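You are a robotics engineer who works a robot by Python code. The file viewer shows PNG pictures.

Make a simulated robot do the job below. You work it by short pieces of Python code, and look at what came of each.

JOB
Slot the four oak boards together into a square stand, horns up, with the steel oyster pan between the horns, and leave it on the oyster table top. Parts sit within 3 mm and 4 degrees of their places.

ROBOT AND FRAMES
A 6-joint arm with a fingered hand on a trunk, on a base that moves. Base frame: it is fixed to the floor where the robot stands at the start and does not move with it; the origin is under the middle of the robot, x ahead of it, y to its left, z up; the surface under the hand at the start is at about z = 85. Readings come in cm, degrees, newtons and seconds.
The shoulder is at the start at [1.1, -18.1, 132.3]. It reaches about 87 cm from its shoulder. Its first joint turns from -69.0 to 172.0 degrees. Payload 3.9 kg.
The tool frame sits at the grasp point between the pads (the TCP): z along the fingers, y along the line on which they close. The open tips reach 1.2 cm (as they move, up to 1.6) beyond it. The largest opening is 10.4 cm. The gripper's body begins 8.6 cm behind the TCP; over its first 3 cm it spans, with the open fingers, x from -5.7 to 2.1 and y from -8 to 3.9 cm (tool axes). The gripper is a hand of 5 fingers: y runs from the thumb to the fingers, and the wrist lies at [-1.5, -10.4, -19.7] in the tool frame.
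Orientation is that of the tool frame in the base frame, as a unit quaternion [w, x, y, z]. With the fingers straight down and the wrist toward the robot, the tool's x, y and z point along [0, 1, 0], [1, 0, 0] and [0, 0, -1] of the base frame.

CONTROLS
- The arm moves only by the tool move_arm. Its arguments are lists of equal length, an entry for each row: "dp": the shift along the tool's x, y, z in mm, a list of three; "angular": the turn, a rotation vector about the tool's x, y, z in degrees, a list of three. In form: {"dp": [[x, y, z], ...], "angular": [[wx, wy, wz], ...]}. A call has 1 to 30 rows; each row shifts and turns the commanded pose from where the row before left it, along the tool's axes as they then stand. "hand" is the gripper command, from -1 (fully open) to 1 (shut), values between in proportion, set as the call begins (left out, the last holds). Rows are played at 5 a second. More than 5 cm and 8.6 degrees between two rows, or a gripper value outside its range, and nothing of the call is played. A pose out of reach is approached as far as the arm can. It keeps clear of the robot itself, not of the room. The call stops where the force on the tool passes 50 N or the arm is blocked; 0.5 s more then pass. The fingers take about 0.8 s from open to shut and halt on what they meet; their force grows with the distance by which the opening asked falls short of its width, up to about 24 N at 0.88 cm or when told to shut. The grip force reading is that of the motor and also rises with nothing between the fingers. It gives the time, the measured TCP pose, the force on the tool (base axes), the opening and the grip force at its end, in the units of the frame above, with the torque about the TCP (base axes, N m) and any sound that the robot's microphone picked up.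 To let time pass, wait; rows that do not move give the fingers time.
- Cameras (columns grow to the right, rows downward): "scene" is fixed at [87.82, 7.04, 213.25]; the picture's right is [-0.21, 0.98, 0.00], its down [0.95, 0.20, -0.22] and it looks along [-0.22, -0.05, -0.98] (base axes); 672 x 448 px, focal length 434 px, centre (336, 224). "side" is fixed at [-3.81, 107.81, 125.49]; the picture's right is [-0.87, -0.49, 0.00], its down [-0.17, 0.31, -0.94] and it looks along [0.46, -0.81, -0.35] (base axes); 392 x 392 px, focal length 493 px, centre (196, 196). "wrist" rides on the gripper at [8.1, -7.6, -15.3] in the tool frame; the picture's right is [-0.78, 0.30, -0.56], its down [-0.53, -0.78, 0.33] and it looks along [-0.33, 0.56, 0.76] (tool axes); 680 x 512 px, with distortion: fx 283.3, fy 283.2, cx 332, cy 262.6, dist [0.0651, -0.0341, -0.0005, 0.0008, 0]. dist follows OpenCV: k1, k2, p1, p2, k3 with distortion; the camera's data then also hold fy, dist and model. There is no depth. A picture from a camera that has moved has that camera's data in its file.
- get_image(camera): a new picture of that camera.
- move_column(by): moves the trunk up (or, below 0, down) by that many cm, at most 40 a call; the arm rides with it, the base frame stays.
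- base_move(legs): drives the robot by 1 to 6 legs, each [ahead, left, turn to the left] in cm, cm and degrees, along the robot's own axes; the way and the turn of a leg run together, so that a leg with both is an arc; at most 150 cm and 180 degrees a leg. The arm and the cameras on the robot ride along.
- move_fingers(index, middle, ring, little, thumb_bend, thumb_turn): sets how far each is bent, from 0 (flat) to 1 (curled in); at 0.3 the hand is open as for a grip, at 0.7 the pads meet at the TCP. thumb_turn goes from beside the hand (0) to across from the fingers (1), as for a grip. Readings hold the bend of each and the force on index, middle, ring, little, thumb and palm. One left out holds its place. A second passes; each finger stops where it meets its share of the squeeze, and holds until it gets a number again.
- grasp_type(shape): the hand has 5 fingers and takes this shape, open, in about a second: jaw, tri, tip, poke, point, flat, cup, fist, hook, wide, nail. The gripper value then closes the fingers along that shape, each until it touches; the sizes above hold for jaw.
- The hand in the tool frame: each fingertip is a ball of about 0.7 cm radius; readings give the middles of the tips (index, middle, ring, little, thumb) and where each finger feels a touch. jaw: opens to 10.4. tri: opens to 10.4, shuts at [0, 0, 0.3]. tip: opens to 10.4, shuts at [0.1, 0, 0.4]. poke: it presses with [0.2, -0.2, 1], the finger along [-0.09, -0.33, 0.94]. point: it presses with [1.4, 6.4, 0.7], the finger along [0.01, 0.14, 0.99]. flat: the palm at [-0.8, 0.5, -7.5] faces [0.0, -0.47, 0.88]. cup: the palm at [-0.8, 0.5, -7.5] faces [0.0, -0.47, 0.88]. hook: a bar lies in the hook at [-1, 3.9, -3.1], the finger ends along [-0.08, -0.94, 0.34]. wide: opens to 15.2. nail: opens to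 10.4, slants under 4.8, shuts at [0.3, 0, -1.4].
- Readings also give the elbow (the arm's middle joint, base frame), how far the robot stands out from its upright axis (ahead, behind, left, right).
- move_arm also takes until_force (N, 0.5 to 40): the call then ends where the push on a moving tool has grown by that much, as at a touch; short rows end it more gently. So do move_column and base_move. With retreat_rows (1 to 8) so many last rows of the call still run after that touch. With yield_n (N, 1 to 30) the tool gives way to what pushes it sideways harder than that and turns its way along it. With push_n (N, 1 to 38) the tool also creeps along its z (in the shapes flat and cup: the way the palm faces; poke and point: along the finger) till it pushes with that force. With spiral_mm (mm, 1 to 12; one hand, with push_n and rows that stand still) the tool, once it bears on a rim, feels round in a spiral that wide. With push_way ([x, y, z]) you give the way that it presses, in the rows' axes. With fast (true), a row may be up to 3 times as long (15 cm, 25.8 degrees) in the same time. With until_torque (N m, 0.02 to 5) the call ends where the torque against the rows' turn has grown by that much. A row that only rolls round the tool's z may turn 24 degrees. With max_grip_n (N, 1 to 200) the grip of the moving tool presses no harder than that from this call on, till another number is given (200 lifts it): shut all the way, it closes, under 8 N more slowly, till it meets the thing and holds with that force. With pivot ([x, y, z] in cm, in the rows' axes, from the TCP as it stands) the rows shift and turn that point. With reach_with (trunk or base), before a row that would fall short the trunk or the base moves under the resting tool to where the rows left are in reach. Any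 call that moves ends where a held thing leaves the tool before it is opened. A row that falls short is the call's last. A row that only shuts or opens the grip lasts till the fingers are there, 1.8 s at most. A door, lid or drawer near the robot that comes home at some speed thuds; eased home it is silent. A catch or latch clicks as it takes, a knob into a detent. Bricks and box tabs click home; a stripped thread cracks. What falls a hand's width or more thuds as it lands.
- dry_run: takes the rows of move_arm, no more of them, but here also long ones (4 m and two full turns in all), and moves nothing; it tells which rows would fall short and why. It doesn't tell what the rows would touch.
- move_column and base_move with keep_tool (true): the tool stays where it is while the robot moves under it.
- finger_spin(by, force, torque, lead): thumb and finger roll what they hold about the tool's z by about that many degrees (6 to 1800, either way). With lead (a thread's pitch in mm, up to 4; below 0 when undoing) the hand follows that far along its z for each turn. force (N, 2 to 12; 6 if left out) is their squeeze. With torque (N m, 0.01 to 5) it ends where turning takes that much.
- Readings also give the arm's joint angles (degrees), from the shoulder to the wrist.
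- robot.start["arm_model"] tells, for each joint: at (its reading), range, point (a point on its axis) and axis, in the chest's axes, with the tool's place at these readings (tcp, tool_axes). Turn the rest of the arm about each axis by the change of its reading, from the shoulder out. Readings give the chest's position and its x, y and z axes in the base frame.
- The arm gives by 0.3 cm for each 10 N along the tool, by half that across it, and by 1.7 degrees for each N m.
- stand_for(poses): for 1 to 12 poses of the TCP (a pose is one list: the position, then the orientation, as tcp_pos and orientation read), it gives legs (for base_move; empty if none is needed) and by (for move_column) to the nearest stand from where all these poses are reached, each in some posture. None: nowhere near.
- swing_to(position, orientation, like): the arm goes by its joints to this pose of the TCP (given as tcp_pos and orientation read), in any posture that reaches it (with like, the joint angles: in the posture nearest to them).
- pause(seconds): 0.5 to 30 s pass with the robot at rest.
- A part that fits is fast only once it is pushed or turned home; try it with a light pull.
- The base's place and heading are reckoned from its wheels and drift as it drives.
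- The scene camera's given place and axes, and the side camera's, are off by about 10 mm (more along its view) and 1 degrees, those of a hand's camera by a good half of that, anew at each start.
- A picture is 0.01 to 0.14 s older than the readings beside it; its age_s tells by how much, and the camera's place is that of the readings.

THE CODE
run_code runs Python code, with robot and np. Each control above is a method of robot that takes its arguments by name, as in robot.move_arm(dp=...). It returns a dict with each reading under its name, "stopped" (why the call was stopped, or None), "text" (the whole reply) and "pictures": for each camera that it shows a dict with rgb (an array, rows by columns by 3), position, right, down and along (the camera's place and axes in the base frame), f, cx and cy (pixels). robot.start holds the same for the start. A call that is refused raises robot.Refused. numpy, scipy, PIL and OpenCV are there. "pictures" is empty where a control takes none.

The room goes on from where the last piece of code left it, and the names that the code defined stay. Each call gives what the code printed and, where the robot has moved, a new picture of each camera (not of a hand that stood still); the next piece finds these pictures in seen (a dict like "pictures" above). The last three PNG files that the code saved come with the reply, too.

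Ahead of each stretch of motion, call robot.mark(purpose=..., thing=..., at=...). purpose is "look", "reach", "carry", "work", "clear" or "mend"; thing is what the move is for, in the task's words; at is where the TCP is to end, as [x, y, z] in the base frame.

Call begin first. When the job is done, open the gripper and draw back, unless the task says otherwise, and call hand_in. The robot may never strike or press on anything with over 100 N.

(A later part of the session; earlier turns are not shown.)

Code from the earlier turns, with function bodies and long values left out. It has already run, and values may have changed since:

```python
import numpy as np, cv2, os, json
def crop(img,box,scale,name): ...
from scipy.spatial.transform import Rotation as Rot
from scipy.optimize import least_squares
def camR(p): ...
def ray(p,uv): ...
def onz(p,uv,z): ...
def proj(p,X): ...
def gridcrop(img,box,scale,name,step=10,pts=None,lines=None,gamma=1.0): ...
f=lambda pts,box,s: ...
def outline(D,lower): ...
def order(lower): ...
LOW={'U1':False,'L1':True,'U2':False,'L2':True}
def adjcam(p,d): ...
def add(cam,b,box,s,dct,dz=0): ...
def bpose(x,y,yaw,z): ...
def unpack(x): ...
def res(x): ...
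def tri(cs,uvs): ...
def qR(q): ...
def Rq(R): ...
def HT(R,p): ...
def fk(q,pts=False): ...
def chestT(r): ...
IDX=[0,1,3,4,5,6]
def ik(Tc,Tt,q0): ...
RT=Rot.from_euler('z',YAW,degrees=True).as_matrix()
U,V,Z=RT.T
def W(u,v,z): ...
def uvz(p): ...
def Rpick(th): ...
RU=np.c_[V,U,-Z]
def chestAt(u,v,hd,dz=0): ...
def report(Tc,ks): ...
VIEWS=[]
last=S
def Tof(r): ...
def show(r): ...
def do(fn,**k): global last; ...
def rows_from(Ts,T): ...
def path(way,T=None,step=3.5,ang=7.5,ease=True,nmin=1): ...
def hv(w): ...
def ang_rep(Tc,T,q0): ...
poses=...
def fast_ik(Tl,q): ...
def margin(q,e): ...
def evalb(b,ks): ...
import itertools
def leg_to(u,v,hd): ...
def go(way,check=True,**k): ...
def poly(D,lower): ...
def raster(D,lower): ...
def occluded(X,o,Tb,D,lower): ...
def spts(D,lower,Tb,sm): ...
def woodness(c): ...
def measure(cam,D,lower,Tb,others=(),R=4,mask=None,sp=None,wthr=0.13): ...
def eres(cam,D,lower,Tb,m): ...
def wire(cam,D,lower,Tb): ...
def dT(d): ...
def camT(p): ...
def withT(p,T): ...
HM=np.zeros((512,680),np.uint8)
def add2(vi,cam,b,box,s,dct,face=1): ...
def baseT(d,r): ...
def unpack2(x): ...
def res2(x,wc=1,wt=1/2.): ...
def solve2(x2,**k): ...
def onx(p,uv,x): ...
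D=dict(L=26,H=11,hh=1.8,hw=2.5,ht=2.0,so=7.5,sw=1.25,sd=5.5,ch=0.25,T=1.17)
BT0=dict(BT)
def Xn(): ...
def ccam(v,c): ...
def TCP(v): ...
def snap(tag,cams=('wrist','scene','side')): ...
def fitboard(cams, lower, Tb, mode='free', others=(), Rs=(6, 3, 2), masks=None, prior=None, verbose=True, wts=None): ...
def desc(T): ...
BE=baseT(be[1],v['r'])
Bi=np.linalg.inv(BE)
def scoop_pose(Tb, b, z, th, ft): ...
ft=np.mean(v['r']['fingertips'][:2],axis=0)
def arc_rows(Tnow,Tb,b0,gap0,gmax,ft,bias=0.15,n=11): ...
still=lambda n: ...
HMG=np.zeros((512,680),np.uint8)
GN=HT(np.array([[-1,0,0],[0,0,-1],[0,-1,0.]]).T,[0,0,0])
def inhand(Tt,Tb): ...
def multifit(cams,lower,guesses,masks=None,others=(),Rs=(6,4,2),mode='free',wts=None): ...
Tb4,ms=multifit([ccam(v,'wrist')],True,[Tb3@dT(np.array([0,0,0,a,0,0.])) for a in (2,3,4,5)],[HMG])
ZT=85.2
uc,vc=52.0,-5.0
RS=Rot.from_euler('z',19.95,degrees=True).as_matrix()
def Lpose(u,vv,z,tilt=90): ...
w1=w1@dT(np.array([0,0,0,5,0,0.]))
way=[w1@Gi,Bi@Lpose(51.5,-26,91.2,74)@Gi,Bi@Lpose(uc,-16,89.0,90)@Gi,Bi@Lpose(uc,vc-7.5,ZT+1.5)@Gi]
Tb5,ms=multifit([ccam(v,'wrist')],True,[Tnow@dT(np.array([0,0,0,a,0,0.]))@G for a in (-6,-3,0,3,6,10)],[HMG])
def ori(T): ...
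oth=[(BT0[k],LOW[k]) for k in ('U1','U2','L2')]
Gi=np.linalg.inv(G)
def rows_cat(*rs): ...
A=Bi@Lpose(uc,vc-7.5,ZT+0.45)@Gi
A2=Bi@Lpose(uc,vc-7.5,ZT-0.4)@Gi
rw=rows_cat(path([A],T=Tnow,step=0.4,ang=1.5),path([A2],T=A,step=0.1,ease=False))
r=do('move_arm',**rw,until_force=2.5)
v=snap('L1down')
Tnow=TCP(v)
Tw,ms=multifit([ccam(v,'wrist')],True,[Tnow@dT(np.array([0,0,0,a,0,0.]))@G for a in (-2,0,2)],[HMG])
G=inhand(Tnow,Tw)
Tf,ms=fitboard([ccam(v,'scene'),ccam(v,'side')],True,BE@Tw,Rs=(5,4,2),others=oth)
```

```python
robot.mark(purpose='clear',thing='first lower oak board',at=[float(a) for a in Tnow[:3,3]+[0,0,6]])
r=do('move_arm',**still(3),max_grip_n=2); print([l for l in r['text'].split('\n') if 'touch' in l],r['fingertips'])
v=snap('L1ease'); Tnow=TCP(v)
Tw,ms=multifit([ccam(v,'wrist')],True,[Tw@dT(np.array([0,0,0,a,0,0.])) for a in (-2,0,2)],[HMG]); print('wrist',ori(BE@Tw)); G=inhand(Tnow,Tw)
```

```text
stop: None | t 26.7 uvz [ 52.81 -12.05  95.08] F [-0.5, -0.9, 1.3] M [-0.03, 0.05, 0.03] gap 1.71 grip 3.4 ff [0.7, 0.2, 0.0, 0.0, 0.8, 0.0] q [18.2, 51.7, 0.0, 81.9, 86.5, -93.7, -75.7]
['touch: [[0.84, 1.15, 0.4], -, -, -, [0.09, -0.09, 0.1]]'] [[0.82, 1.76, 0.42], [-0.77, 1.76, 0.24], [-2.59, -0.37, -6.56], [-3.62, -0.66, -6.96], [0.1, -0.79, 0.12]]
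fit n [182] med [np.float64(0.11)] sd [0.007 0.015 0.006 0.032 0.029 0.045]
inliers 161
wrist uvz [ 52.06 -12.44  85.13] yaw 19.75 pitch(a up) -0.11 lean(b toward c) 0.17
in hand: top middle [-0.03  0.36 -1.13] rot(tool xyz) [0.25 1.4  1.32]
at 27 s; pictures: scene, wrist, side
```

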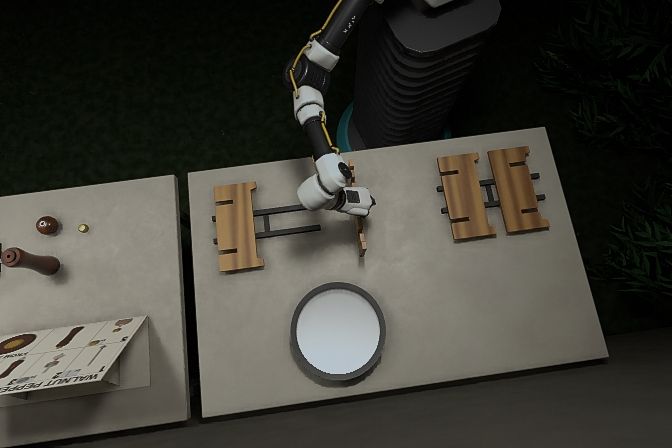

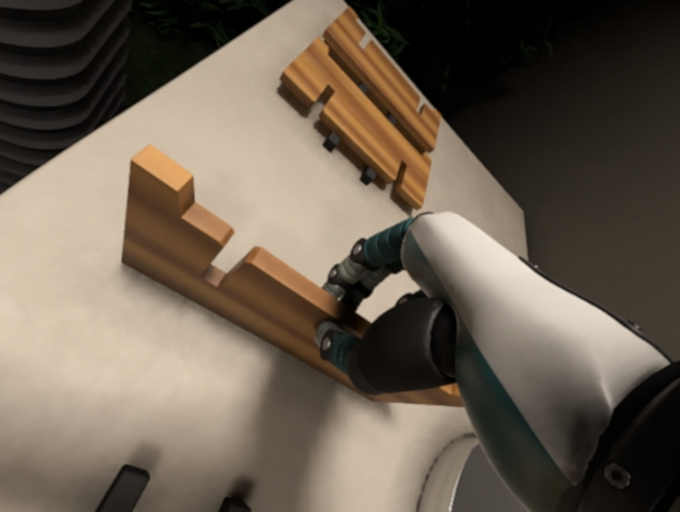

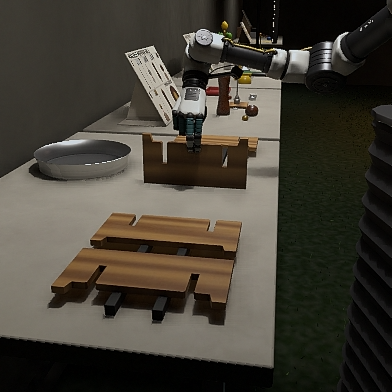

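```python
up=Tnow.copy(); up[:3,3]+=[0,0,3.0]
up2=HT(Bi[:3,:3]@RS@RT.T@Rpick(70),Tnow[:3,3]+W(0,2,9))
rw=rows_cat(still(2),path([up,up2],T=Tnow,step=2.0,ang=6)); print(robot.dry_run(**rw)['text'].split('\n')[0])
r=do('move_arm',**rw,hand=hv(3.4),max_grip_n=200)
v=snap('L1free'); Tnow=TCP(v)
Tw,ms=multifit([ccam(v,'wrist')],True,[Tw],[HM]); print('wrist',ori(BE@Tw))
Tf,ms=fitboard([ccam(v,'scene'),ccam(v,'side')],True,BE@Tw,Rs=(5,4,2),others=oth); print('fixed',ori(Tf))
PL={'L1':BE@Tw}
poses.update(L2pre=HT(Rpick(45),W(51,45,91)),L2=HT(Rpick(45),W(51,39.7,88)),L2up=HT(Rpick(45),W(51,37.4,97)),L2v=HT(Rpick(90),W(51,36,101)),
 U2pre=HT(Rpick(45),W(51,29,91)),U2=HT(Rpick(45),W(51,23.7,88)),U2up=HT(Rpick(45),W(51,21.4,97)))
ks=['L2pre','L2','L2up','L2v']; R_=[]
for b in itertools.product([-8,-3,2],[50,58,66,74,82],[35,45,55,65],[0]):
    m=evalb(b,ks); R_.append((round(min(m),1),b,np.round(m)))
R_.sort(key=lambda a:-a[0])
for a in R_[:14]: print(a)
print(uvz(onz(ccam(v,'scene'),[(540,60),(570,130),(600,230),(625,300)],0)).round(0),uvz(onz(ccam(v,'scene'),[(540,60),(570,130),(600,230),(625,300)],60)).round(0))
gridcrop(v['scene']['rgb'],(400,0,672,340),3,'a.png',20,gamma=0.35)
```

```text
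every row is in reach
stop: None | t 30.3 uvz [ 52.77  -9.9  104.01] F [-1.0, 0.1, 0.4] M [0.01, 0.0, 0.01] gap 3.46 grip 0.1 ff [0.0, 0.1, 0.0, 0.0, 0.0, 0.0] q [28.2, 44.0, 0.0, 98.3, 64.7, -115.6, -57.9]
fit n [116] med [np.float64(0.17)] sd [0.087 0.188 0.02  0.112 0.046 0.613]
inliers 100
wrist uvz [ 51.94 -12.44  85.09] yaw 19.64 pitch(a up) -0.68 lean(b toward c) -0.08
fit n [60, 139] med [np.float64(0.23), np.float64(0.11)] sd [0.023 0.02  0.051 0.262 0.234 0.138]
fixed uvz [ 51.97 -12.18  85.29] yaw 19.87 pitch(a up) -0.04 lean(b toward c) 0.62
(np.float64(16.1), (-8, 74, 55, 0), array([16., 25., 29., 16.]))
(np.float64(13.4), (-3, 82, 45, 0), array([15., 24., 21., 13.]))
(np.float64(7.4), (2, 82, 35, 0), array([ 7., 16.,  7., 11.]))
(np.float64(7.3), (-8, 74, 45, 0), array([11., 19.,  7., 12.]))
(np.float64(7.1), (-3, 74, 45, 0), array([ 7., 16.,  9., 31.]))
(np.float64(5.7), (-8, 74, 35, 0), array([15., 17.,  9.,  6.]))
(np.float64(5.5), (-8, 66, 35, 0), array([ 6., 11.,  5.,  7.]))
(np.float64(2.4), (-3, 82, 35, 0), array([11., 20.,  8.,  2.]))
(np.float64(1.9), (-8, 66, 45, 0), array([ 9., 15.,  2., 19.]))
(np.float64(1.6), (-3, 74, 35, 0), array([ 8., 15.,  2.,  8.]))
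(np.float64(-0.1), (-8, 50, 45, 0), array([-0.,  5.,  0., 17.]))
(np.float64(-0.6), (-8, 58, 45, 0), array([ 9., 14., -1., 20.]))
(np.float64(-1.7), (-3, 66, 45, 0), array([ 3., 10., -2., 41.]))
(np.float64(-1.7), (2, 74, 35, 0), array([ 2., 10., -2., 22.]))
[[-44. 110.   0.]
 [ -1. 116.  -0.]
 [ 55. 116.  -0.]
 [ 90. 119.   0.]] [[-8. 73. 60.]
 [23. 77. 60.]
 [63. 77. 60.]
 [89. 79. 60.]]
at 30 s; pictures: scene, wrist, side, a.png
```

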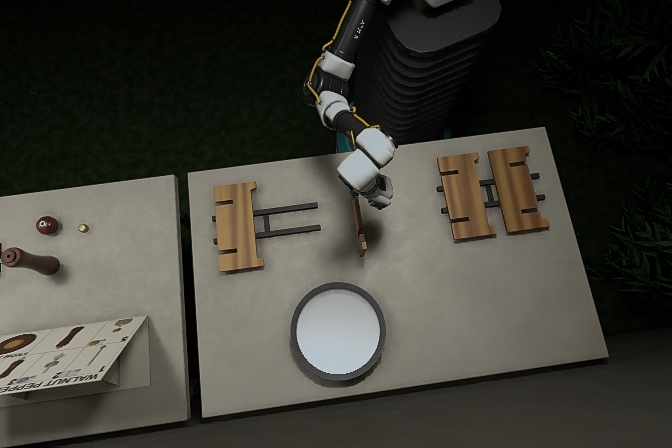

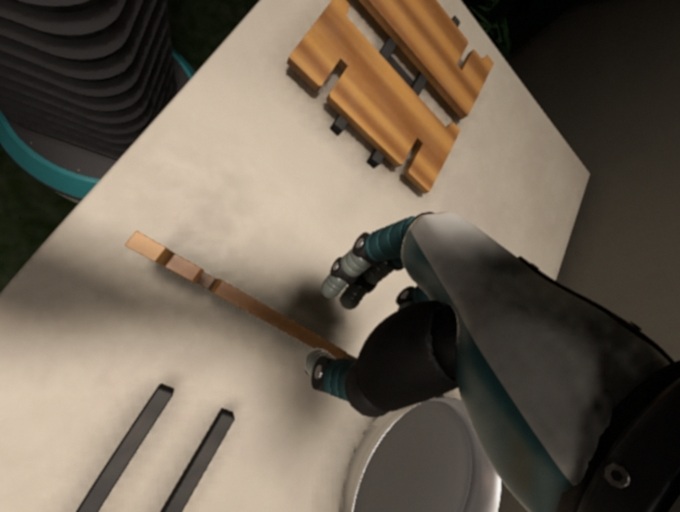

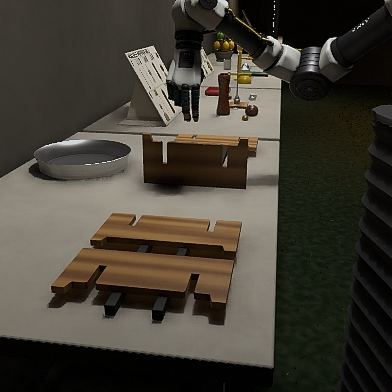

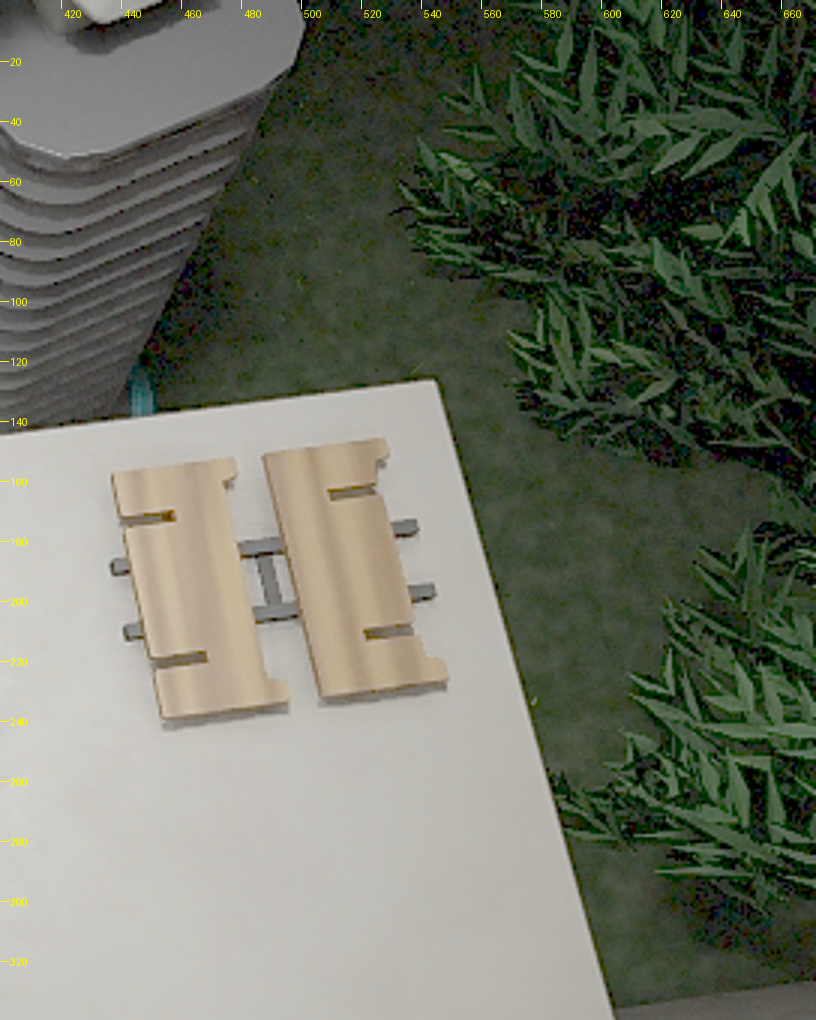

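```python
poses.update(L2pre=HT(Rpick(45),W(51,43.5,90.5)),L2up=HT(Rpick(45),W(51,37.4,95.5)),L2v=HT(Rpick(90),W(51,38,100)))
ks=['L2pre','L2','L2up','L2v']; R_=[]
for b in itertools.product([-22,-17,-12,-7,-2],[24,32,40,48],[45,52,59,66,73],[0]):
    m=evalb(b,ks); R_.append((round(min(m),1),b,np.round(m)))
R_.sort(key=lambda a:-a[0])
for a in R_[:14]: print(a)
vv=[a for a in VIEWS if a['tag']=='L1hover'][0]
gridcrop(vv['wrist']['rgb'],(60,0,620,220),2.4,'a.png',20,gamma=0.35)
```

```text
(np.float64(8.5), (-17, 48, 66, 0), array([16., 16.,  9., 34.]))
(np.float64(7.6), (-17, 40, 73, 0), array([13., 15.,  8., 35.]))
(np.float64(5.5), (-12, 48, 52, 0), array([ 9., 12.,  5., 21.]))
(np.float64(5.4), (-12, 32, 66, 0), array([ 7., 11.,  5., 31.]))
(np.float64(4.9), (-17, 48, 59, 0), array([ 5.,  5., 12., 24.]))
(np.float64(4.5), (-12, 40, 59, 0), array([ 9., 12.,  5., 27.]))
(np.float64(2.5), (-12, 48, 59, 0), array([12., 15.,  2., 37.]))
(np.float64(2.0), (-12, 32, 73, 0), array([15., 16.,  2., 37.]))
(np.float64(1.5), (-12, 40, 66, 0), array([12., 15.,  2., 43.]))
(np.float64(1.3), (-12, 40, 52, 0), array([ 1.,  4.,  7., 18.]))
(np.float64(1.1), (-12, 48, 45, 0), array([ 1.,  4.,  7., 14.]))
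(np.float64(0.9), (-17, 40, 66, 0), array([ 1.,  4., 10., 32.]))
(np.float64(0.4), (-7, 24, 66, 0), array([ 0.,  3.,  4., 24.]))
(np.float64(0.0), (-7, 24, 73, 0), array([ 8., 11.,  0., 35.]))
at 30 s; pictures: a.png
```

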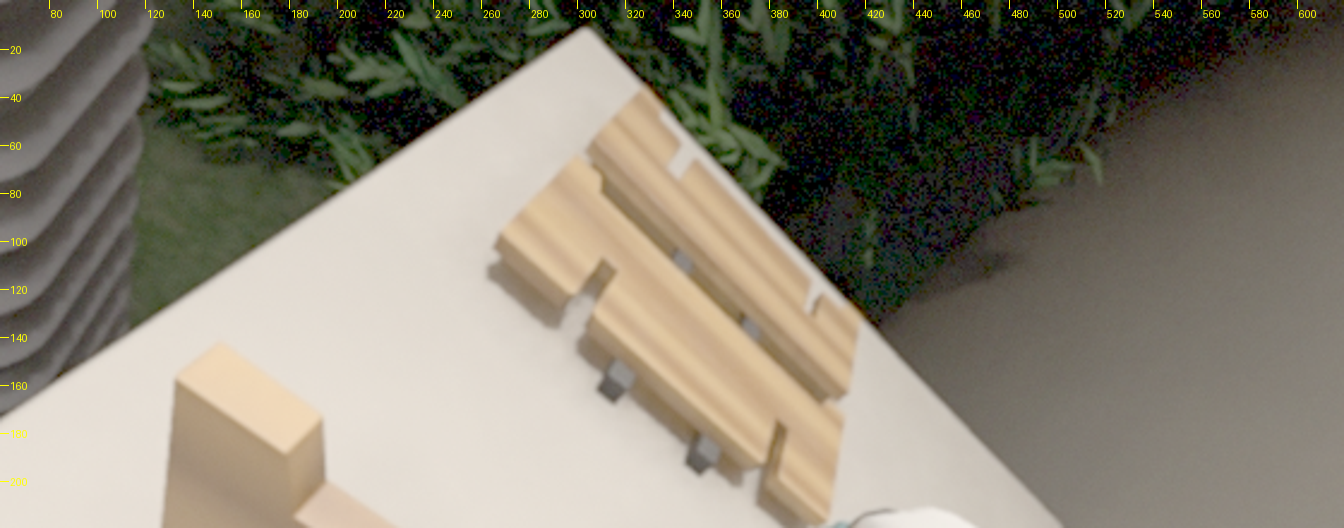

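```python
for b in [(-16,45,65,0),(-15,45,64,0),(-16,46,63,0),(-15,45,62,0)]: print(b,np.round(evalb(b,ks)))
def leg_true(u,vv,hd):
    # target given in the true frame; BE maps reckoned -> true
    Ti=np.linalg.inv(BE)@HT(Rot.from_euler('z',hd,degrees=True).as_matrix(),W(u,vv,0)); p=uvz(Ti[:3,3])
    return leg_to(p[0],p[1],np.degrees(np.arctan2(Ti[1,0],Ti[0,0])))
lg=leg_true(-15.3,45,63.5); print(lg)
robot.mark(purpose='reach',thing='second lower oak board',at=[float(a) for a in W(51,43,88)])
r=do('base_move',legs=[lg]); b=r['robot x, y, heading']; print(b,uvz([b[0],b[1],0]))
v=snap('baseB'); Tnow=TCP(v)
ls=[]
for k in ('U2','L2'): ls+=wire(ccam(v,'wrist'),D,LOW[k],Bi@BT0[k])
gridcrop(v['wrist']['rgb'],(0,0,680,512),2,'a.png',20,lines=ls)
```

```text
(-16, 45, 65, 0) [15. 15.  7. 37.]
(-15, 45, 64, 0) [16. 18.  6. 38.]
(-16, 46, 63, 0) [13. 14.  8. 33.]
(-15, 45, 62, 0) [14. 15.  7. 33.]
[1.5018389678676647, 31.35833578273891, 26.889542881954092]
stop: None | t 32.6 uvz [ 44.2   45.59 103.82] F [-0.8, 0.7, -0.2] M [0.03, 0.04, 0.0] gap 3.46 grip 0.0 ff [0.0, 0.0, 0.1, 0.0, 0.0, 0.0] q [28.1, 44.2, 0.0, 98.1, 64.8, -115.4, -58.0]
[-30.44, 36.45, 66.1] [-16.30898295  44.60059613   0.        ]
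at 33 s; pictures: scene, wrist, side, a.png
```

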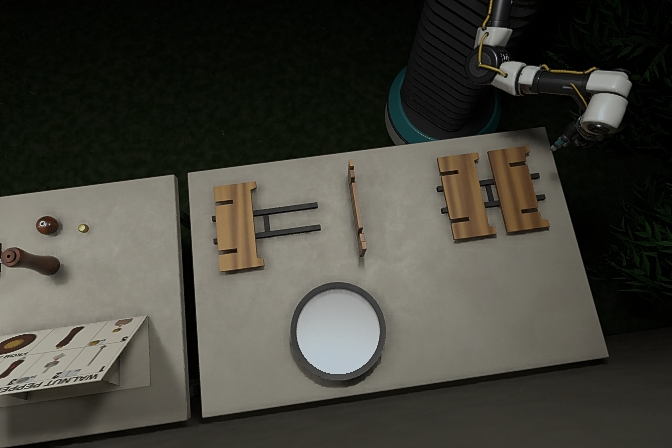

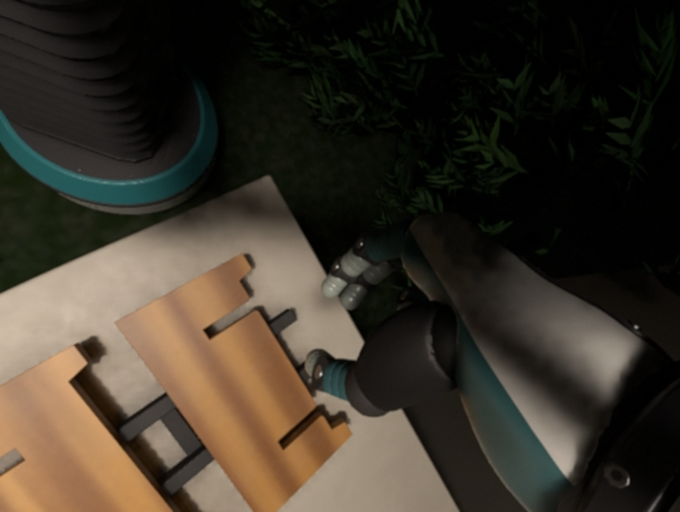

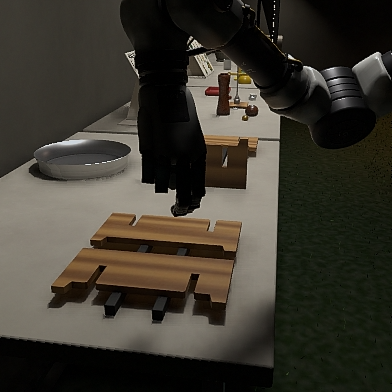

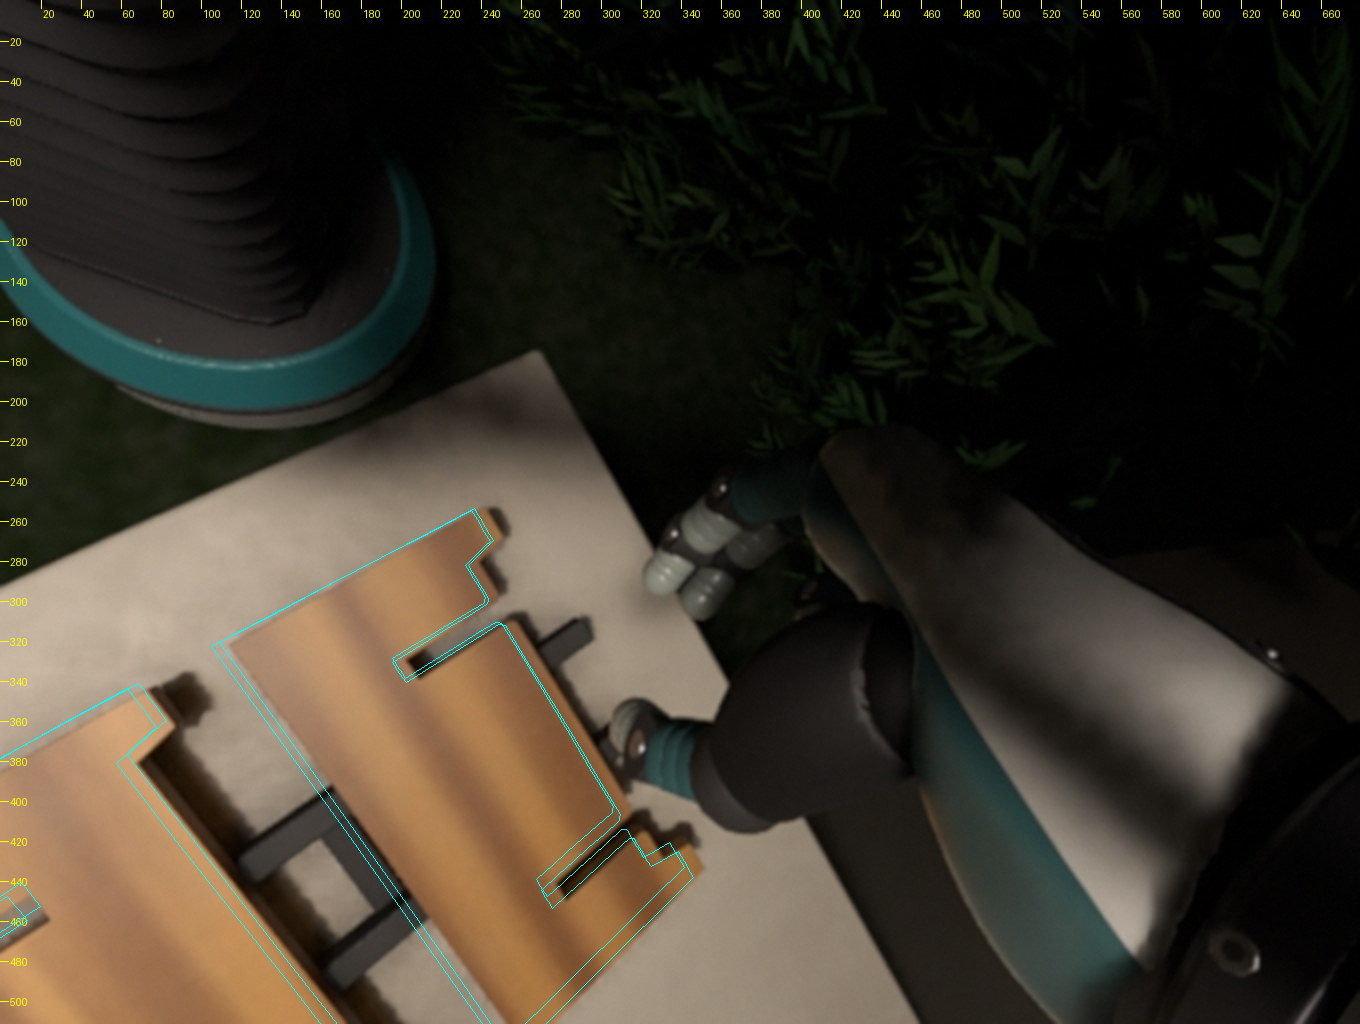

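```python
def register(v,items,BE0,mask,allb=None,starts=((0,0,0),),verbose=True):
    # items: list of (T_true, lower); returns BE (reckoned->true) fitted in x,y,yaw,z about the camera
    c0=ccam(v,'wrist'); best=None; allb=allb or items
    o=(BE0@camT(c0))[:3,3]
    def mk(B0,d):
        R=Rot.from_euler('z',d[3],degrees=True).as_matrix(); return HT(R,o-R@o+d[:3])@B0
    for st in starts:
        Bc=mk(BE0,np.r_[W(st[0],st[1],0),st[2]])
        for R in (8,5,3,2):
            c=withT(c0,Bc@camT(c0))
            ms=[measure(c,D,lo,T,[a for a in allb if a[0] is not T],R=R,mask=mask) for T,lo in items]
            fn=lambda d:np.concatenate([eres(withT(c0,mk(Bc,d)@camT(c0)),D,lo,T,m)/0.3 for (T,lo),m in zip(items,ms) if len(m)]+[d/[2,2,0.2,2]])
            s=least_squares(fn,np.zeros(4),loss='cauchy' if R<=5 else 'soft_l1'); Bc=mk(Bc,s.x)
        sc=(np.abs(s.fun)<1.7).sum()
        if best is None or sc>best[0]: best=(sc,Bc,len(s.fun),np.median(np.abs(s.fun))*0.3)
    Bc=best[1]
    if verbose: print('register inliers',best[0],'of',best[2],'med',round(best[3],2),'shift',uvz((Bc@camT(c0))[:3,3]-o).round(2),'yaw',np.degrees(np.arctan2(Bc[1,0],Bc[0,0])).round(2),'z',Bc[2,3].round(2))
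    return Bc
def noz(B): B=B.copy(); B[2,3]=0; return B
ST=[(a,b,0) for a in (-0.8,0,0.8) for b in (-0.8,0,0.8)]
BE=noz(register(v,[(BT0['L2'],True),(BT0['U2'],False)],BE,HM,starts=ST)); Bi=np.linalg.inv(BE)
Tb=Bi@BT0['L2']
A0=scoop_pose(Tb,13.2,90.5,47,ft); A=scoop_pose(Tb,12.4,86.8,45,ft); A2=scoop_pose(Tb,12.4,85.6,45,ft)
rw1=path([A0,A],T=Tnow,step=2.6,ang=6.5); rw2=path([A2],T=A,step=0.12,ease=False)
print(robot.dry_run(**rows_cat(rw1,rw2))['text'].split('\n')[0],len(rw1['dp']))
```

```text
register inliers 341 of 376 med 0.14 shift [-0.19 -0.53 -0.06] yaw -2.07 z -0.06
would fall short: row 2 (row 2: joint 5 at its end (1 is at the shoulder); short by 1.8 cm and 5.0 degrees; another posture of the arm reaches the last pose; with reach_with the robot looks for a place from which the rows are in reach) 9
at 33 s; pictures: scene, wrist, side
```

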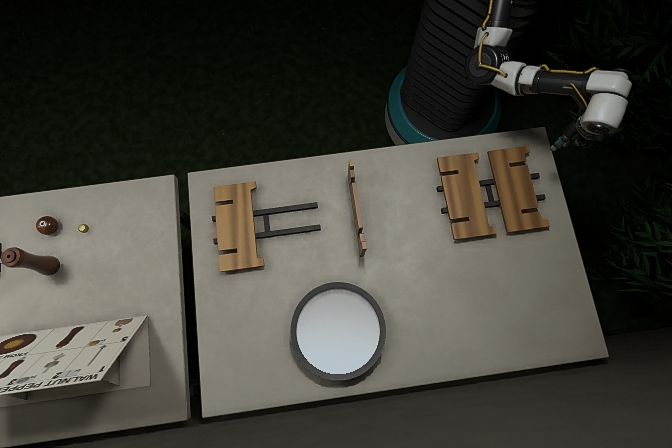

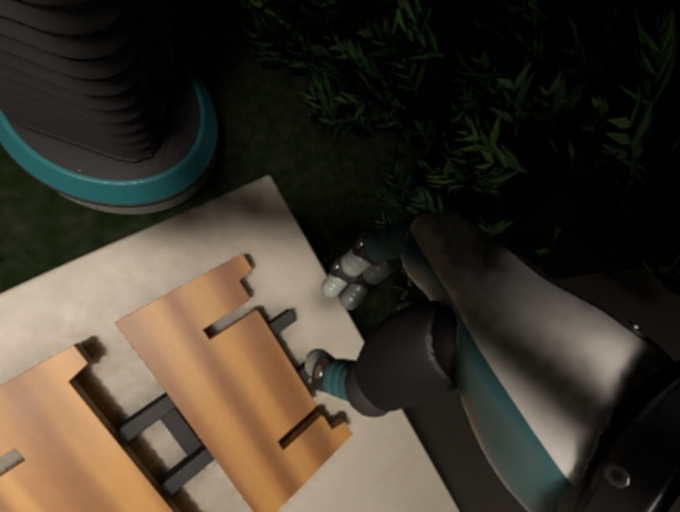

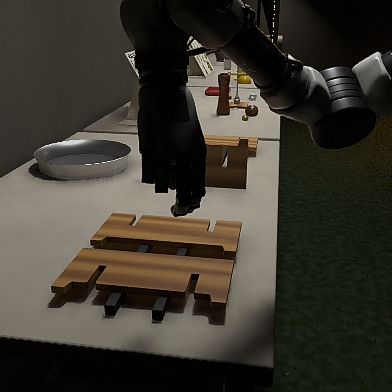

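```python
def joints_along(rw,T=None,r=None,show=True):
    r=r or last; Tc=chestT(r); q=np.array(r['joint angles']); T=fk(q); out=[]
    for dp,an in zip(rw['dp'],rw['angular']):
        T=T@dT(np.r_[np.array(dp)/10,an]); q,e=fast_ik(T,q); out.append(q[IDX].copy())
    out=np.array(out)
    if show: print('q min',out.min(0).round(0),'max',out.max(0).round(0),'end',out[-1].round(0))
    return out
def ok(rw):
    t=robot.dry_run(**rw)['text'].split('\n')[0]
    if 'every row' not in t: print('NOT OK:',t)
    return 'every row' in t
A0=scoop_pose(Tb,14.2,92.0,62,ft)
rw1=path([A0,A],T=Tnow,step=2.6,ang=6.5); print(joints_along(rw1)[:,4].round(0))
if ok(rows_cat(rw1,rw2)):
    r=do('move_arm',**rw1); r=do('move_arm',**rw2,until_force=1.5); print([l for l in r['text'].split('\n') if 'touch' in l])
    v=snap('L2touch'); Tnow=TCP(v); print(uvz(Tnow[:3,:3]@ft+Tnow[:3,3]))
    Tb,ms=multifit([ccam(v,'wrist')],True,[Tb],[HM],mode='flat'); print(desc(BE@Tb),'tip in board',(np.linalg.inv(Tb)@Tnow@np.r_[ft,1]).round(2))
```

```text
q min [  29.   22.   50.    9. -115.  -61.] max [ 41.  43.  96.  62. -97. -56.] end [ 41.  22.  50.   9. -97. -61.]
[-115. -114. -112. -109. -105. -102. -101.  -99.  -98.  -97.]
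stop: None | t 35.8 uvz [50.22 44.14 88.88] F [0.8, -0.1, -1.0] M [-0.04, -0.02, 0.05] gap 3.46 grip 0.1 ff [0.0, 0.0, 0.0, 0.0, 0.0, 0.1] q [40.9, 22.1, 0.0, 50.3, 9.3, -96.9, -60.9]
stop: stopped in row 10: the force on the tool changed by as much as was asked; the commanded pose now lies on the row's line, as far along as the tool got | t 38.3 uvz [50.33 43.98 87.97] F [0.9, -0.4, 1.4] M [0.04, -0.01, -0.02] gap 3.46 grip 0.2 ff [0.0, 1.0, 0.0, 0.1, 0.0, 0.1] q [41.1, 21.8, 0.0, 48.3, 9.1, -95.0, -61.0]
['touch: [-, [-0.84, 4.36, -0.13], -, -, -]']
[50.33137244 45.51661626 86.08675063]
fit n [236] med [np.float64(0.13)] sd [0.003 0.004 0.004 0.018]
inliers 229
uvz [51.02 31.5  87.83] rot [0.   0.   0.27] tip in board [-0.12 12.42 -1.75  1.  ]
at 38 s; pictures: scene, wrist, side
```

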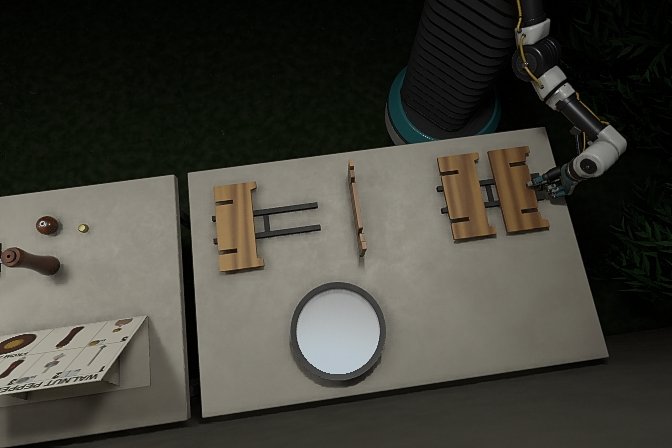

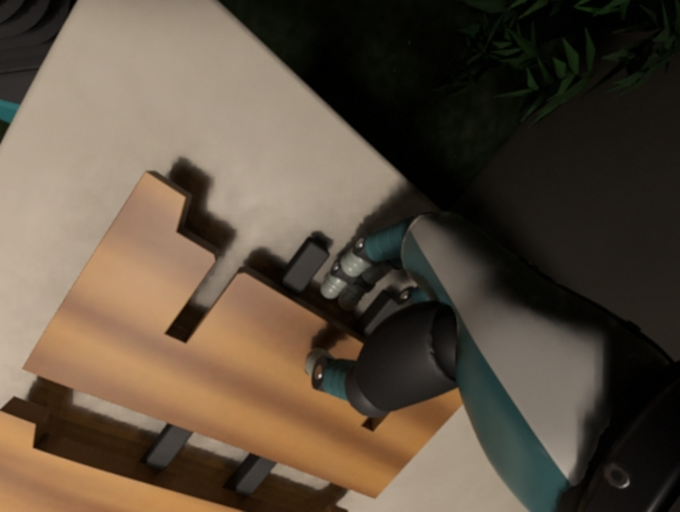

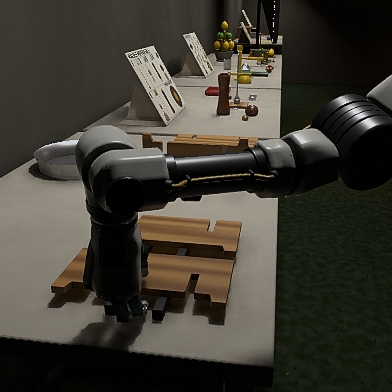

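```python
def scoop(Tnow,Tb,lower,depth_b=9.9,gmax=40,bias=0.12):
    global G,Tw,v
    tipb=(np.linalg.inv(Tb)@Tnow@np.r_[ft,1])[:3]
    A=Tnow.copy(); A[:3,3]+=Z*0.05+Tb[:3,1]*(-0.6)-Tb[:3,0]*tipb[0]*0.7
    A2=Tnow.copy(); A2[:3,3]+=Z*0.05+Tb[:3,1]*(depth_b-tipb[1])-Tb[:3,0]*tipb[0]
    rw1=path([A,A2],T=Tnow,step=0.65); rw2,Te=arc_rows(A2,Tb,depth_b,0.12,gmax,ft,bias=bias)
    rw=rows_cat(rw1,rw2)
    if not ok(rw): return
    robot.mark(purpose='work',thing=THING,at=[float(a) for a in Te[:3,3]])
    r=do('move_arm',**rw); print([l for l in r['text'].split('\n') if 'touch' in l])
    v=snap('tilt'); Tn=TCP(v)
    gs=[Tb@HT(np.eye(3),[0,-0.2,-0.6])@dT(np.array([0,0,0,gmax+a,0,0.]))@HT(np.eye(3),[0,0,0.6]) for a in (-2,0,2)]
    Tw,ms=multifit([ccam(v,'wrist')],lower,gs,[HM]); print(desc(BE@Tw),'tip in board',(np.linalg.inv(Tw)@Tn@np.r_[ft,1]).round(2))
    gridcrop(v['wrist']['rgb'],(0,100,520,512),2,'c.png',20,lines=wire(ccam(v,'wrist'),D,lower,Tw))
    return Tn
THING='second lower oak board'
Tnow=scoop(Tnow,Tb,True)
```

```text
stop: None | t 42.1 uvz [50.75 39.17 94.41] F [-0.5, 0.5, -1.3] M [0.0, 0.02, 0.0] gap 3.48 grip 0.0 ff [0.7, 0.2, 0.1, 0.1, 0.1, 0.1] q [36.1, 29.9, 0.0, 65.1, 17.1, -107.5, -60.8]
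['touch: [[0.89, 1.78, 0.3], -, -, -, -]']
fit n [163] med [np.float64(0.11)] sd [0.007 0.02  0.011 0.046 0.054 0.043]
inliers 137
uvz [51.   30.75 87.66] rot [38.87 -0.    0.39] tip in board [-0.02  9.44 -1.42  1.  ]
at 42 s; pictures: scene, wrist, side, c.png
```

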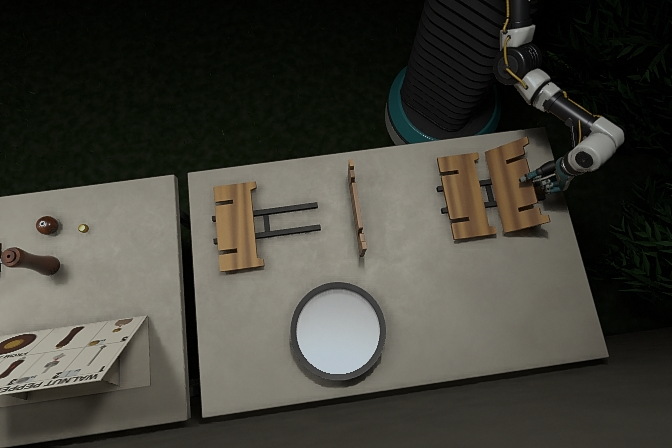

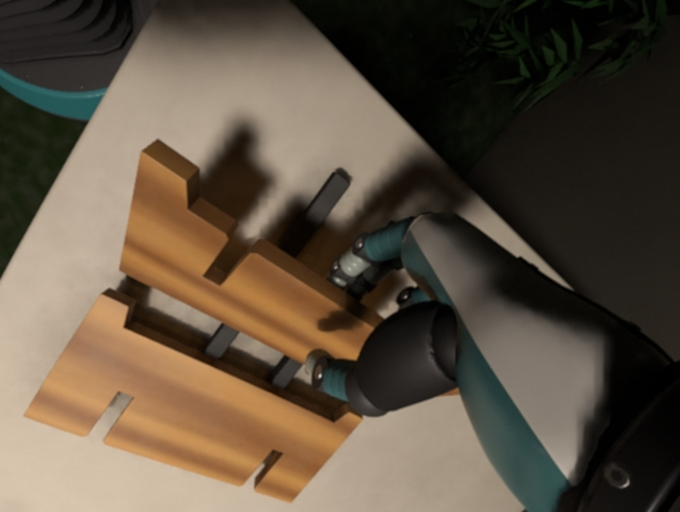

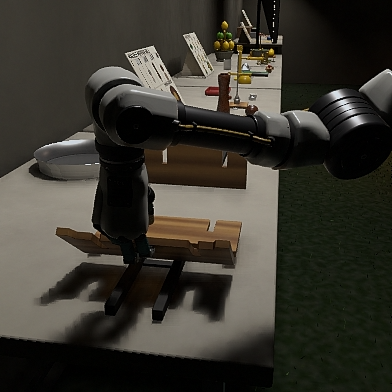

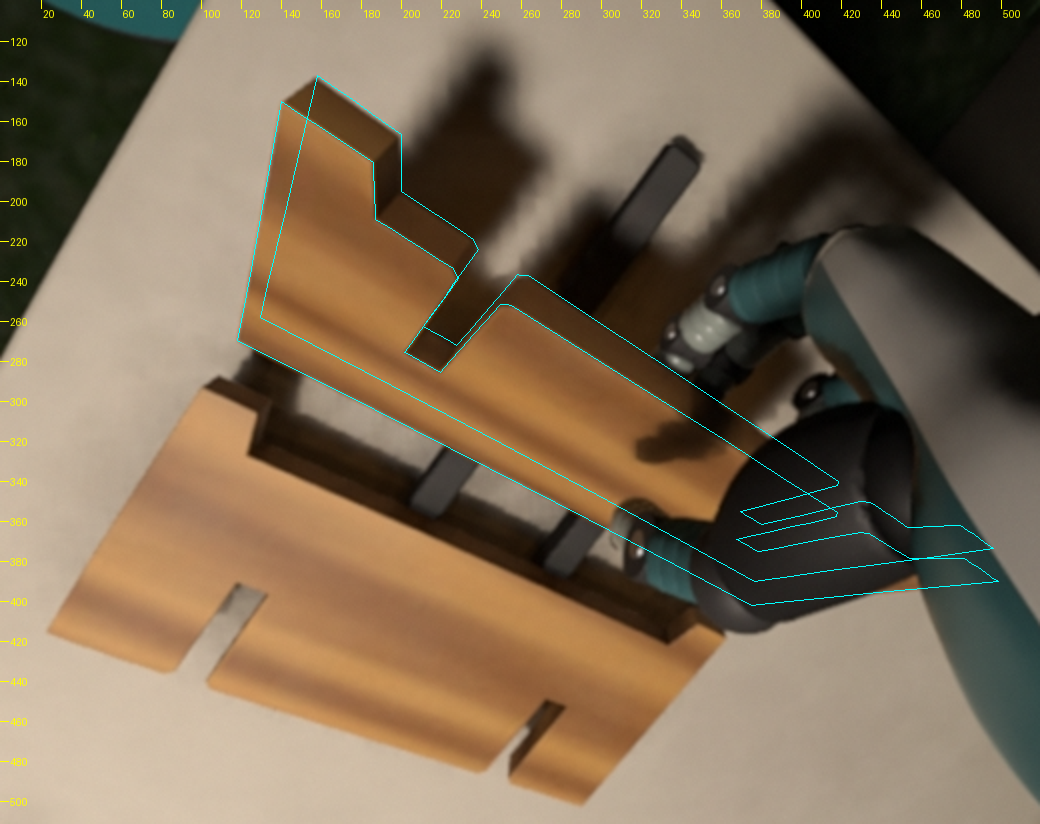

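```python
def grip(lower):
    global v,Tnow,Tw,G
    robot.mark(purpose='reach',thing=THING,at=[float(a) for a in Tnow[:3,3]])
    r=do('move_arm',**still(1),hand=1); print([l for l in r['text'].split('\n') if 'touch' in l])
    v=snap('grip'); Tnow=TCP(v)
    Tw,ms=multifit([ccam(v,'wrist')],lower,[Tw@dT(np.array([0,0,0,a,0,0.])) for a in (1,2.5,4,5.5)],[HMG]); G=inhand(Tnow,Tw)
grip(True)
vc=-4.85
poses.update(pL2=HT(Rpick(90),W(52,2.3,95)),pL2h=HT(Rpick(90),W(52,6,99)),U2pre=HT(Rpick(45),W(51,27,89.5)),U2=HT(Rpick(45),W(51,23.7,88)),U2up=HT(Rpick(45),W(51,21.4,95)),
 pUn=HT(RU,W(44.1,vc,95)),pUf=HT(RU,W(59.1,vc,95)),pUnh=HT(RU,W(44.1,vc,108.5)),pUfh=HT(RU,W(59.1,vc,108.5)))
ks=['pL2','pL2h','U2pre','U2','U2up','pUn','pUnh','pUf','pUfh']; R_=[]
for b in itertools.product([-19,-15,-11,-7],[16,22,28,34],[50,57,64,71],[0]):
    m=evalb(b,ks); R_.append((round(min(m[:5]+m[7:]),1),b,np.round(m)))
R_.sort(key=lambda a:-a[0])
for a in R_[:12]: print(a)
```

```text
stop: None | t 45.5 uvz [50.73 39.17 94.42] F [-0.8, 0.9, 0.7] M [-0.02, 0.05, -0.02] gap 1.61 grip 24.0 ff [9.2, 9.0, 0.1, 0.0, 16.7, 0.1] q [36.0, 29.9, 0.0, 65.3, 17.2, -107.6, -60.7]
['touch: [[0.86, 1.67, 0.3], [-0.91, 1.65, 0.22], -, -, [0.09, 0.43, 0.07]]']
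fit n [167] med [np.float64(0.12)] sd [0.007 0.018 0.011 0.046 0.055 0.043]
inliers 137
in hand: top middle [ 0.01  0.95 -1.35] rot(tool xyz) [ 4.72 -0.02  0.09]
(np.float64(2.7), (-11, 28, 50, 0), array([ 23.,  22.,   3.,   6.,   7., -76., -71.,  31.,  37.]))
(np.float64(-5.5), (-11, 22, 50, 0), array([ 24.,  21.,  -5.,   0.,   3., -63., -65.,  38.,  38.]))
(np.float64(-8.9), (-7, 16, 50, 0), array([ 29.,  24.,  -9.,  -7.,  -5., -54., -60.,  44.,  31.]))
(np.float64(-50.4), (-11, 34, 50, 0), array([ 14.,  20.,   9.,  12.,   5., -77., -76.,  25., -50.]))
(np.float64(-50.8), (-11, 16, 57, 0), array([ 36.,  32., -50.,  -0.,   5., -62., -65.,  36., -51.]))
(np.float64(-51.0), (-15, 28, 50, 0), array([ -2.,  16., -51., -50.,  10., -68., -68.,  24.,  32.]))
(np.float64(-51.3), (-15, 22, 57, 0), array([ 22.,  25., -51., -50.,  12., -76., -70.,  31.,  36.]))
(np.float64(-51.5), (-7, 22, 50, 0), array([ 33.,  30.,  -5.,  -2.,   0., -73., -66.,  35., -52.]))
(np.float64(-52.5), (-11, 16, 50, 0), array([ 23.,  19., -52., -52.,  -3.,  21., -58.,  39.,  29.]))
(np.float64(-52.8), (-15, 28, 57, 0), array([ 13.,  23.,   4.,   7.,  11., -81., -76.,  23., -53.]))
(np.float64(-53.3), (-15, 22, 50, 0), array([ 15.,  17., -53., -53.,  -2., -54., -62.,  28.,  35.]))
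(np.float64(-53.5), (-19, 22, 64, 0), array([  7.,  19., -53., -52.,   3., -83., -76.,  23., -54.]))
at 45 s; pictures: scene, wrist, side
```

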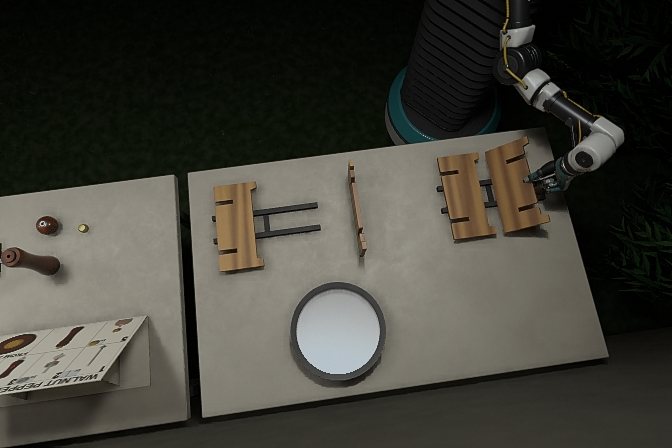

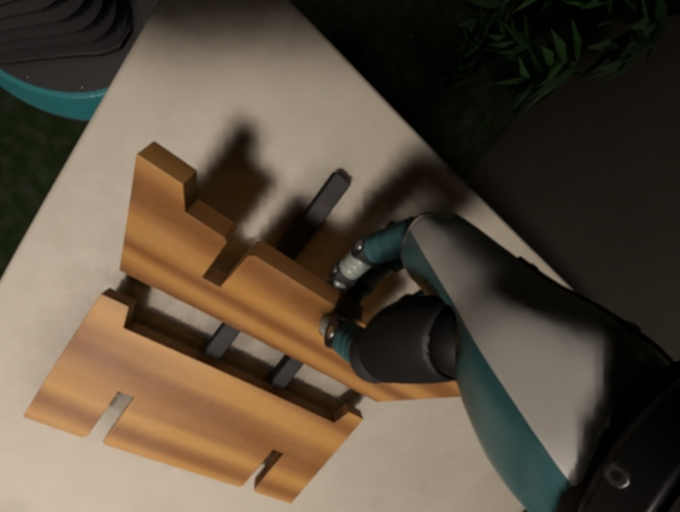

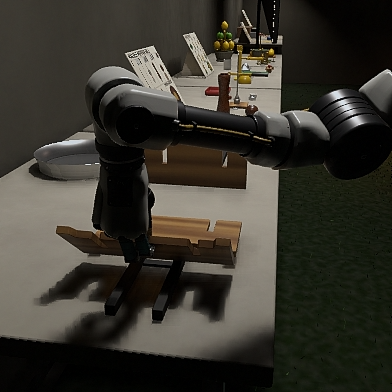

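```python
def search(ks,us,vs,hs,n=8,dz=(0,)):
    R_=[]
    for b in itertools.product(us,vs,hs,dz):
        m=evalb(b,ks); R_.append((round(float(min(m)),1),b,np.round(m)))
    R_.sort(key=lambda a:-a[0])
    for a in R_[:n]: print(a)
search(['pL2','pL2h','U2pre','U2','U2up','pUf','pUfh'],[-13,-10,-7,-4],[30,35,40,45],[36,41,46,51])
print()
poses.update(U1pre=HT(Rpick(45),W(51,-41,89.5)),U1=HT(Rpick(45),W(51,-45.3,88)),U1up=HT(Rpick(45),W(51,-47.6,95)))
search(['U1pre','U1','U1up','pUn','pUnh','pUf','pUfh'],[-12,-8,-4,0],[0,6,12,18,24],[25,32,39,46])
```

```text
(6.3, (-13, 30, 51, 0), array([14., 19.,  6.,  9., 10., 29., 37.]))
(4.8, (-10, 35, 46, 0), array([12., 16.,  5.,  8.,  6., 29., 36.]))
(2.8, (-7, 40, 41, 0), array([ 7., 12.,  4.,  7.,  3., 27., 35.]))
(-0.0, (-10, 30, 46, 0), array([19., 17., -0.,  3.,  6., 33., 40.]))
(-0.5, (-10, 35, 41, 0), array([ 1., 11., -0.,  3.,  5., 25., 33.]))
(-1.7, (-7, 35, 41, 0), array([15., 14., -2.,  2.,  4., 33., 40.]))
(-2.9, (-4, 40, 36, 0), array([11., 10., -3.,  1.,  1., 31., 38.]))
(-4.9, (-10, 30, 41, 0), array([15., 12., -5., -2.,  0., 30., 35.]))

(1.5, (-8, 6, 46, 0), array([19.,  6., 14., 15.,  1., 18., 18.]))
(-0.2, (-8, 0, 46, 0), array([22., 19., 20., -0., -0.,  9., 10.]))
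(-0.6, (-4, 6, 39, 0), array([22., 17., 20., -1., -1.,  7.,  8.]))
(-2.5, (0, 12, 32, 0), array([22., 11., 16.,  2., -2.,  7.,  8.]))
(-2.6, (-4, 6, 46, 0), array([27., 24., 29., 12., -3., 18., 13.]))
(-4.2, (0, 12, 39, 0), array([27., 19., 23.,  9., -4., 18., 12.]))
(-6.1, (-4, 0, 46, 0), array([22., 27., 25., -5., -6.,  8.,  9.]))
(-6.2, (0, 6, 39, 0), array([22., 27., 22., -5., -6.,  6.,  7.]))
at 45 s; pictures: none, as the robot has not moved
```

```python
def Bpose(u,vv,z,yaw,tilt=90): return HT(Rot.from_euler('ZX',[yaw,tilt],degrees=True).as_matrix(),W(u,vv,z))
def settled(G):
    # the board swings in line with the fingers once it hangs free
    c=(G@[0,9.5,0,1])[:3]; a=np.degrees(Rot.from_matrix(G[:3,:3]@GN[:3,:3].T).as_rotvec())[0]
    return HT(np.eye(3),c)@dT(np.array([0,0,0,0.7-a,0,0]))@HT(np.eye(3),-c)@G
G0=G.copy(); Gs=settled(G)
w1=Tw.copy(); w1[:3,3]+=W(0,2.6,1.8); w1=w1@dT(np.array([0,0,0,14,0,0.]))
way=[w1@np.linalg.inv(G0),Bi@Bpose(52,37.5,90.6,32)@np.linalg.inv(Gs)]
rw=path(way,T=Tnow,step=2.0,ang=5.5); joints_along(rw)
robot.mark(purpose='carry',thing=THING,at=[float(a) for a in W(52,2.2,95)])
if ok(rw):
    r=do('move_arm',**rw)
    v=snap('L2lift'); Tnow=TCP(v)
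    Tw,ms=multifit([ccam(v,'wrist')],True,[Tnow@dT(np.array([0,0,0,a,0,0.]))@Gs for a in (-3,0,3)],[HMG]); G=inhand(Tnow,Tw); print(ori(BE@Tw))
    if abs((G@[0,11,0,1])[2]+1.25)<0.4:
        r=do('base_move',legs=[leg_true(-13,32,52.5)]); print(r['robot x, y, heading'])
        v=snap('baseC'); Tnow=TCP(v)
        Tw,ms=multifit([ccam(v,'wrist')],True,[Tnow@dT(np.array([0,0,0,a,0,0.]))@G for a in (-2,0,2)],[HMG]); G=inhand(Tnow,Tw); print(ori(BE@Tw))
```

```text
q min [  26.   31.   67.   20. -109.  -72.] max [ 36.  58.  79.  88. -93. -54.] end [ 27.  58.  68.  88. -93. -72.]
stop: None | t 48.8 uvz [ 51.79  38.4  100.11] F [0.4, -0.9, -3.2] M [-0.04, -0.05, -0.02] gap 1.57 grip 24.0 ff [8.8, 8.6, 0.1, 0.0, 17.4, 0.0] q [26.1, 58.8, 0.0, 69.0, 88.7, -93.0, -71.0]
fit n [156] med [np.float64(0.11)] sd [0.009 0.027 0.012 0.063 0.048 0.056]
inliers 138
in hand: top middle [ 0.01  0.86 -1.2 ] rot(tool xyz) [ 3.41 -0.3   0.73]
uvz [51.93 36.96 90.34] yaw 31.21 pitch(a up) 0.29 lean(b toward c) -2.84
stop: None | t 51.0 uvz [ 52.3   11.12 100.21] F [0.5, -0.8, -2.4] M [0.02, 0.01, 0.03] gap 1.56 grip 23.7 ff [9.1, 8.4, 0.0, 0.0, 17.4, 0.0] q [26.2, 58.7, 0.0, 68.8, 88.6, -93.1, -71.1]
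[-23.09, 25.4, 54.1]
fit n [152] med [np.float64(0.11)] sd [0.009 0.028 0.012 0.056 0.046 0.049]
inliers 128
in hand: top middle [ 0.    0.85 -1.19] rot(tool xyz) [ 3.58 -0.11  0.9 ]
uvz [51.68  9.89 90.37] yaw 19.29 pitch(a up) 0.07 lean(b toward c) -2.94
at 51 s; pictures: scene, wrist, side
```

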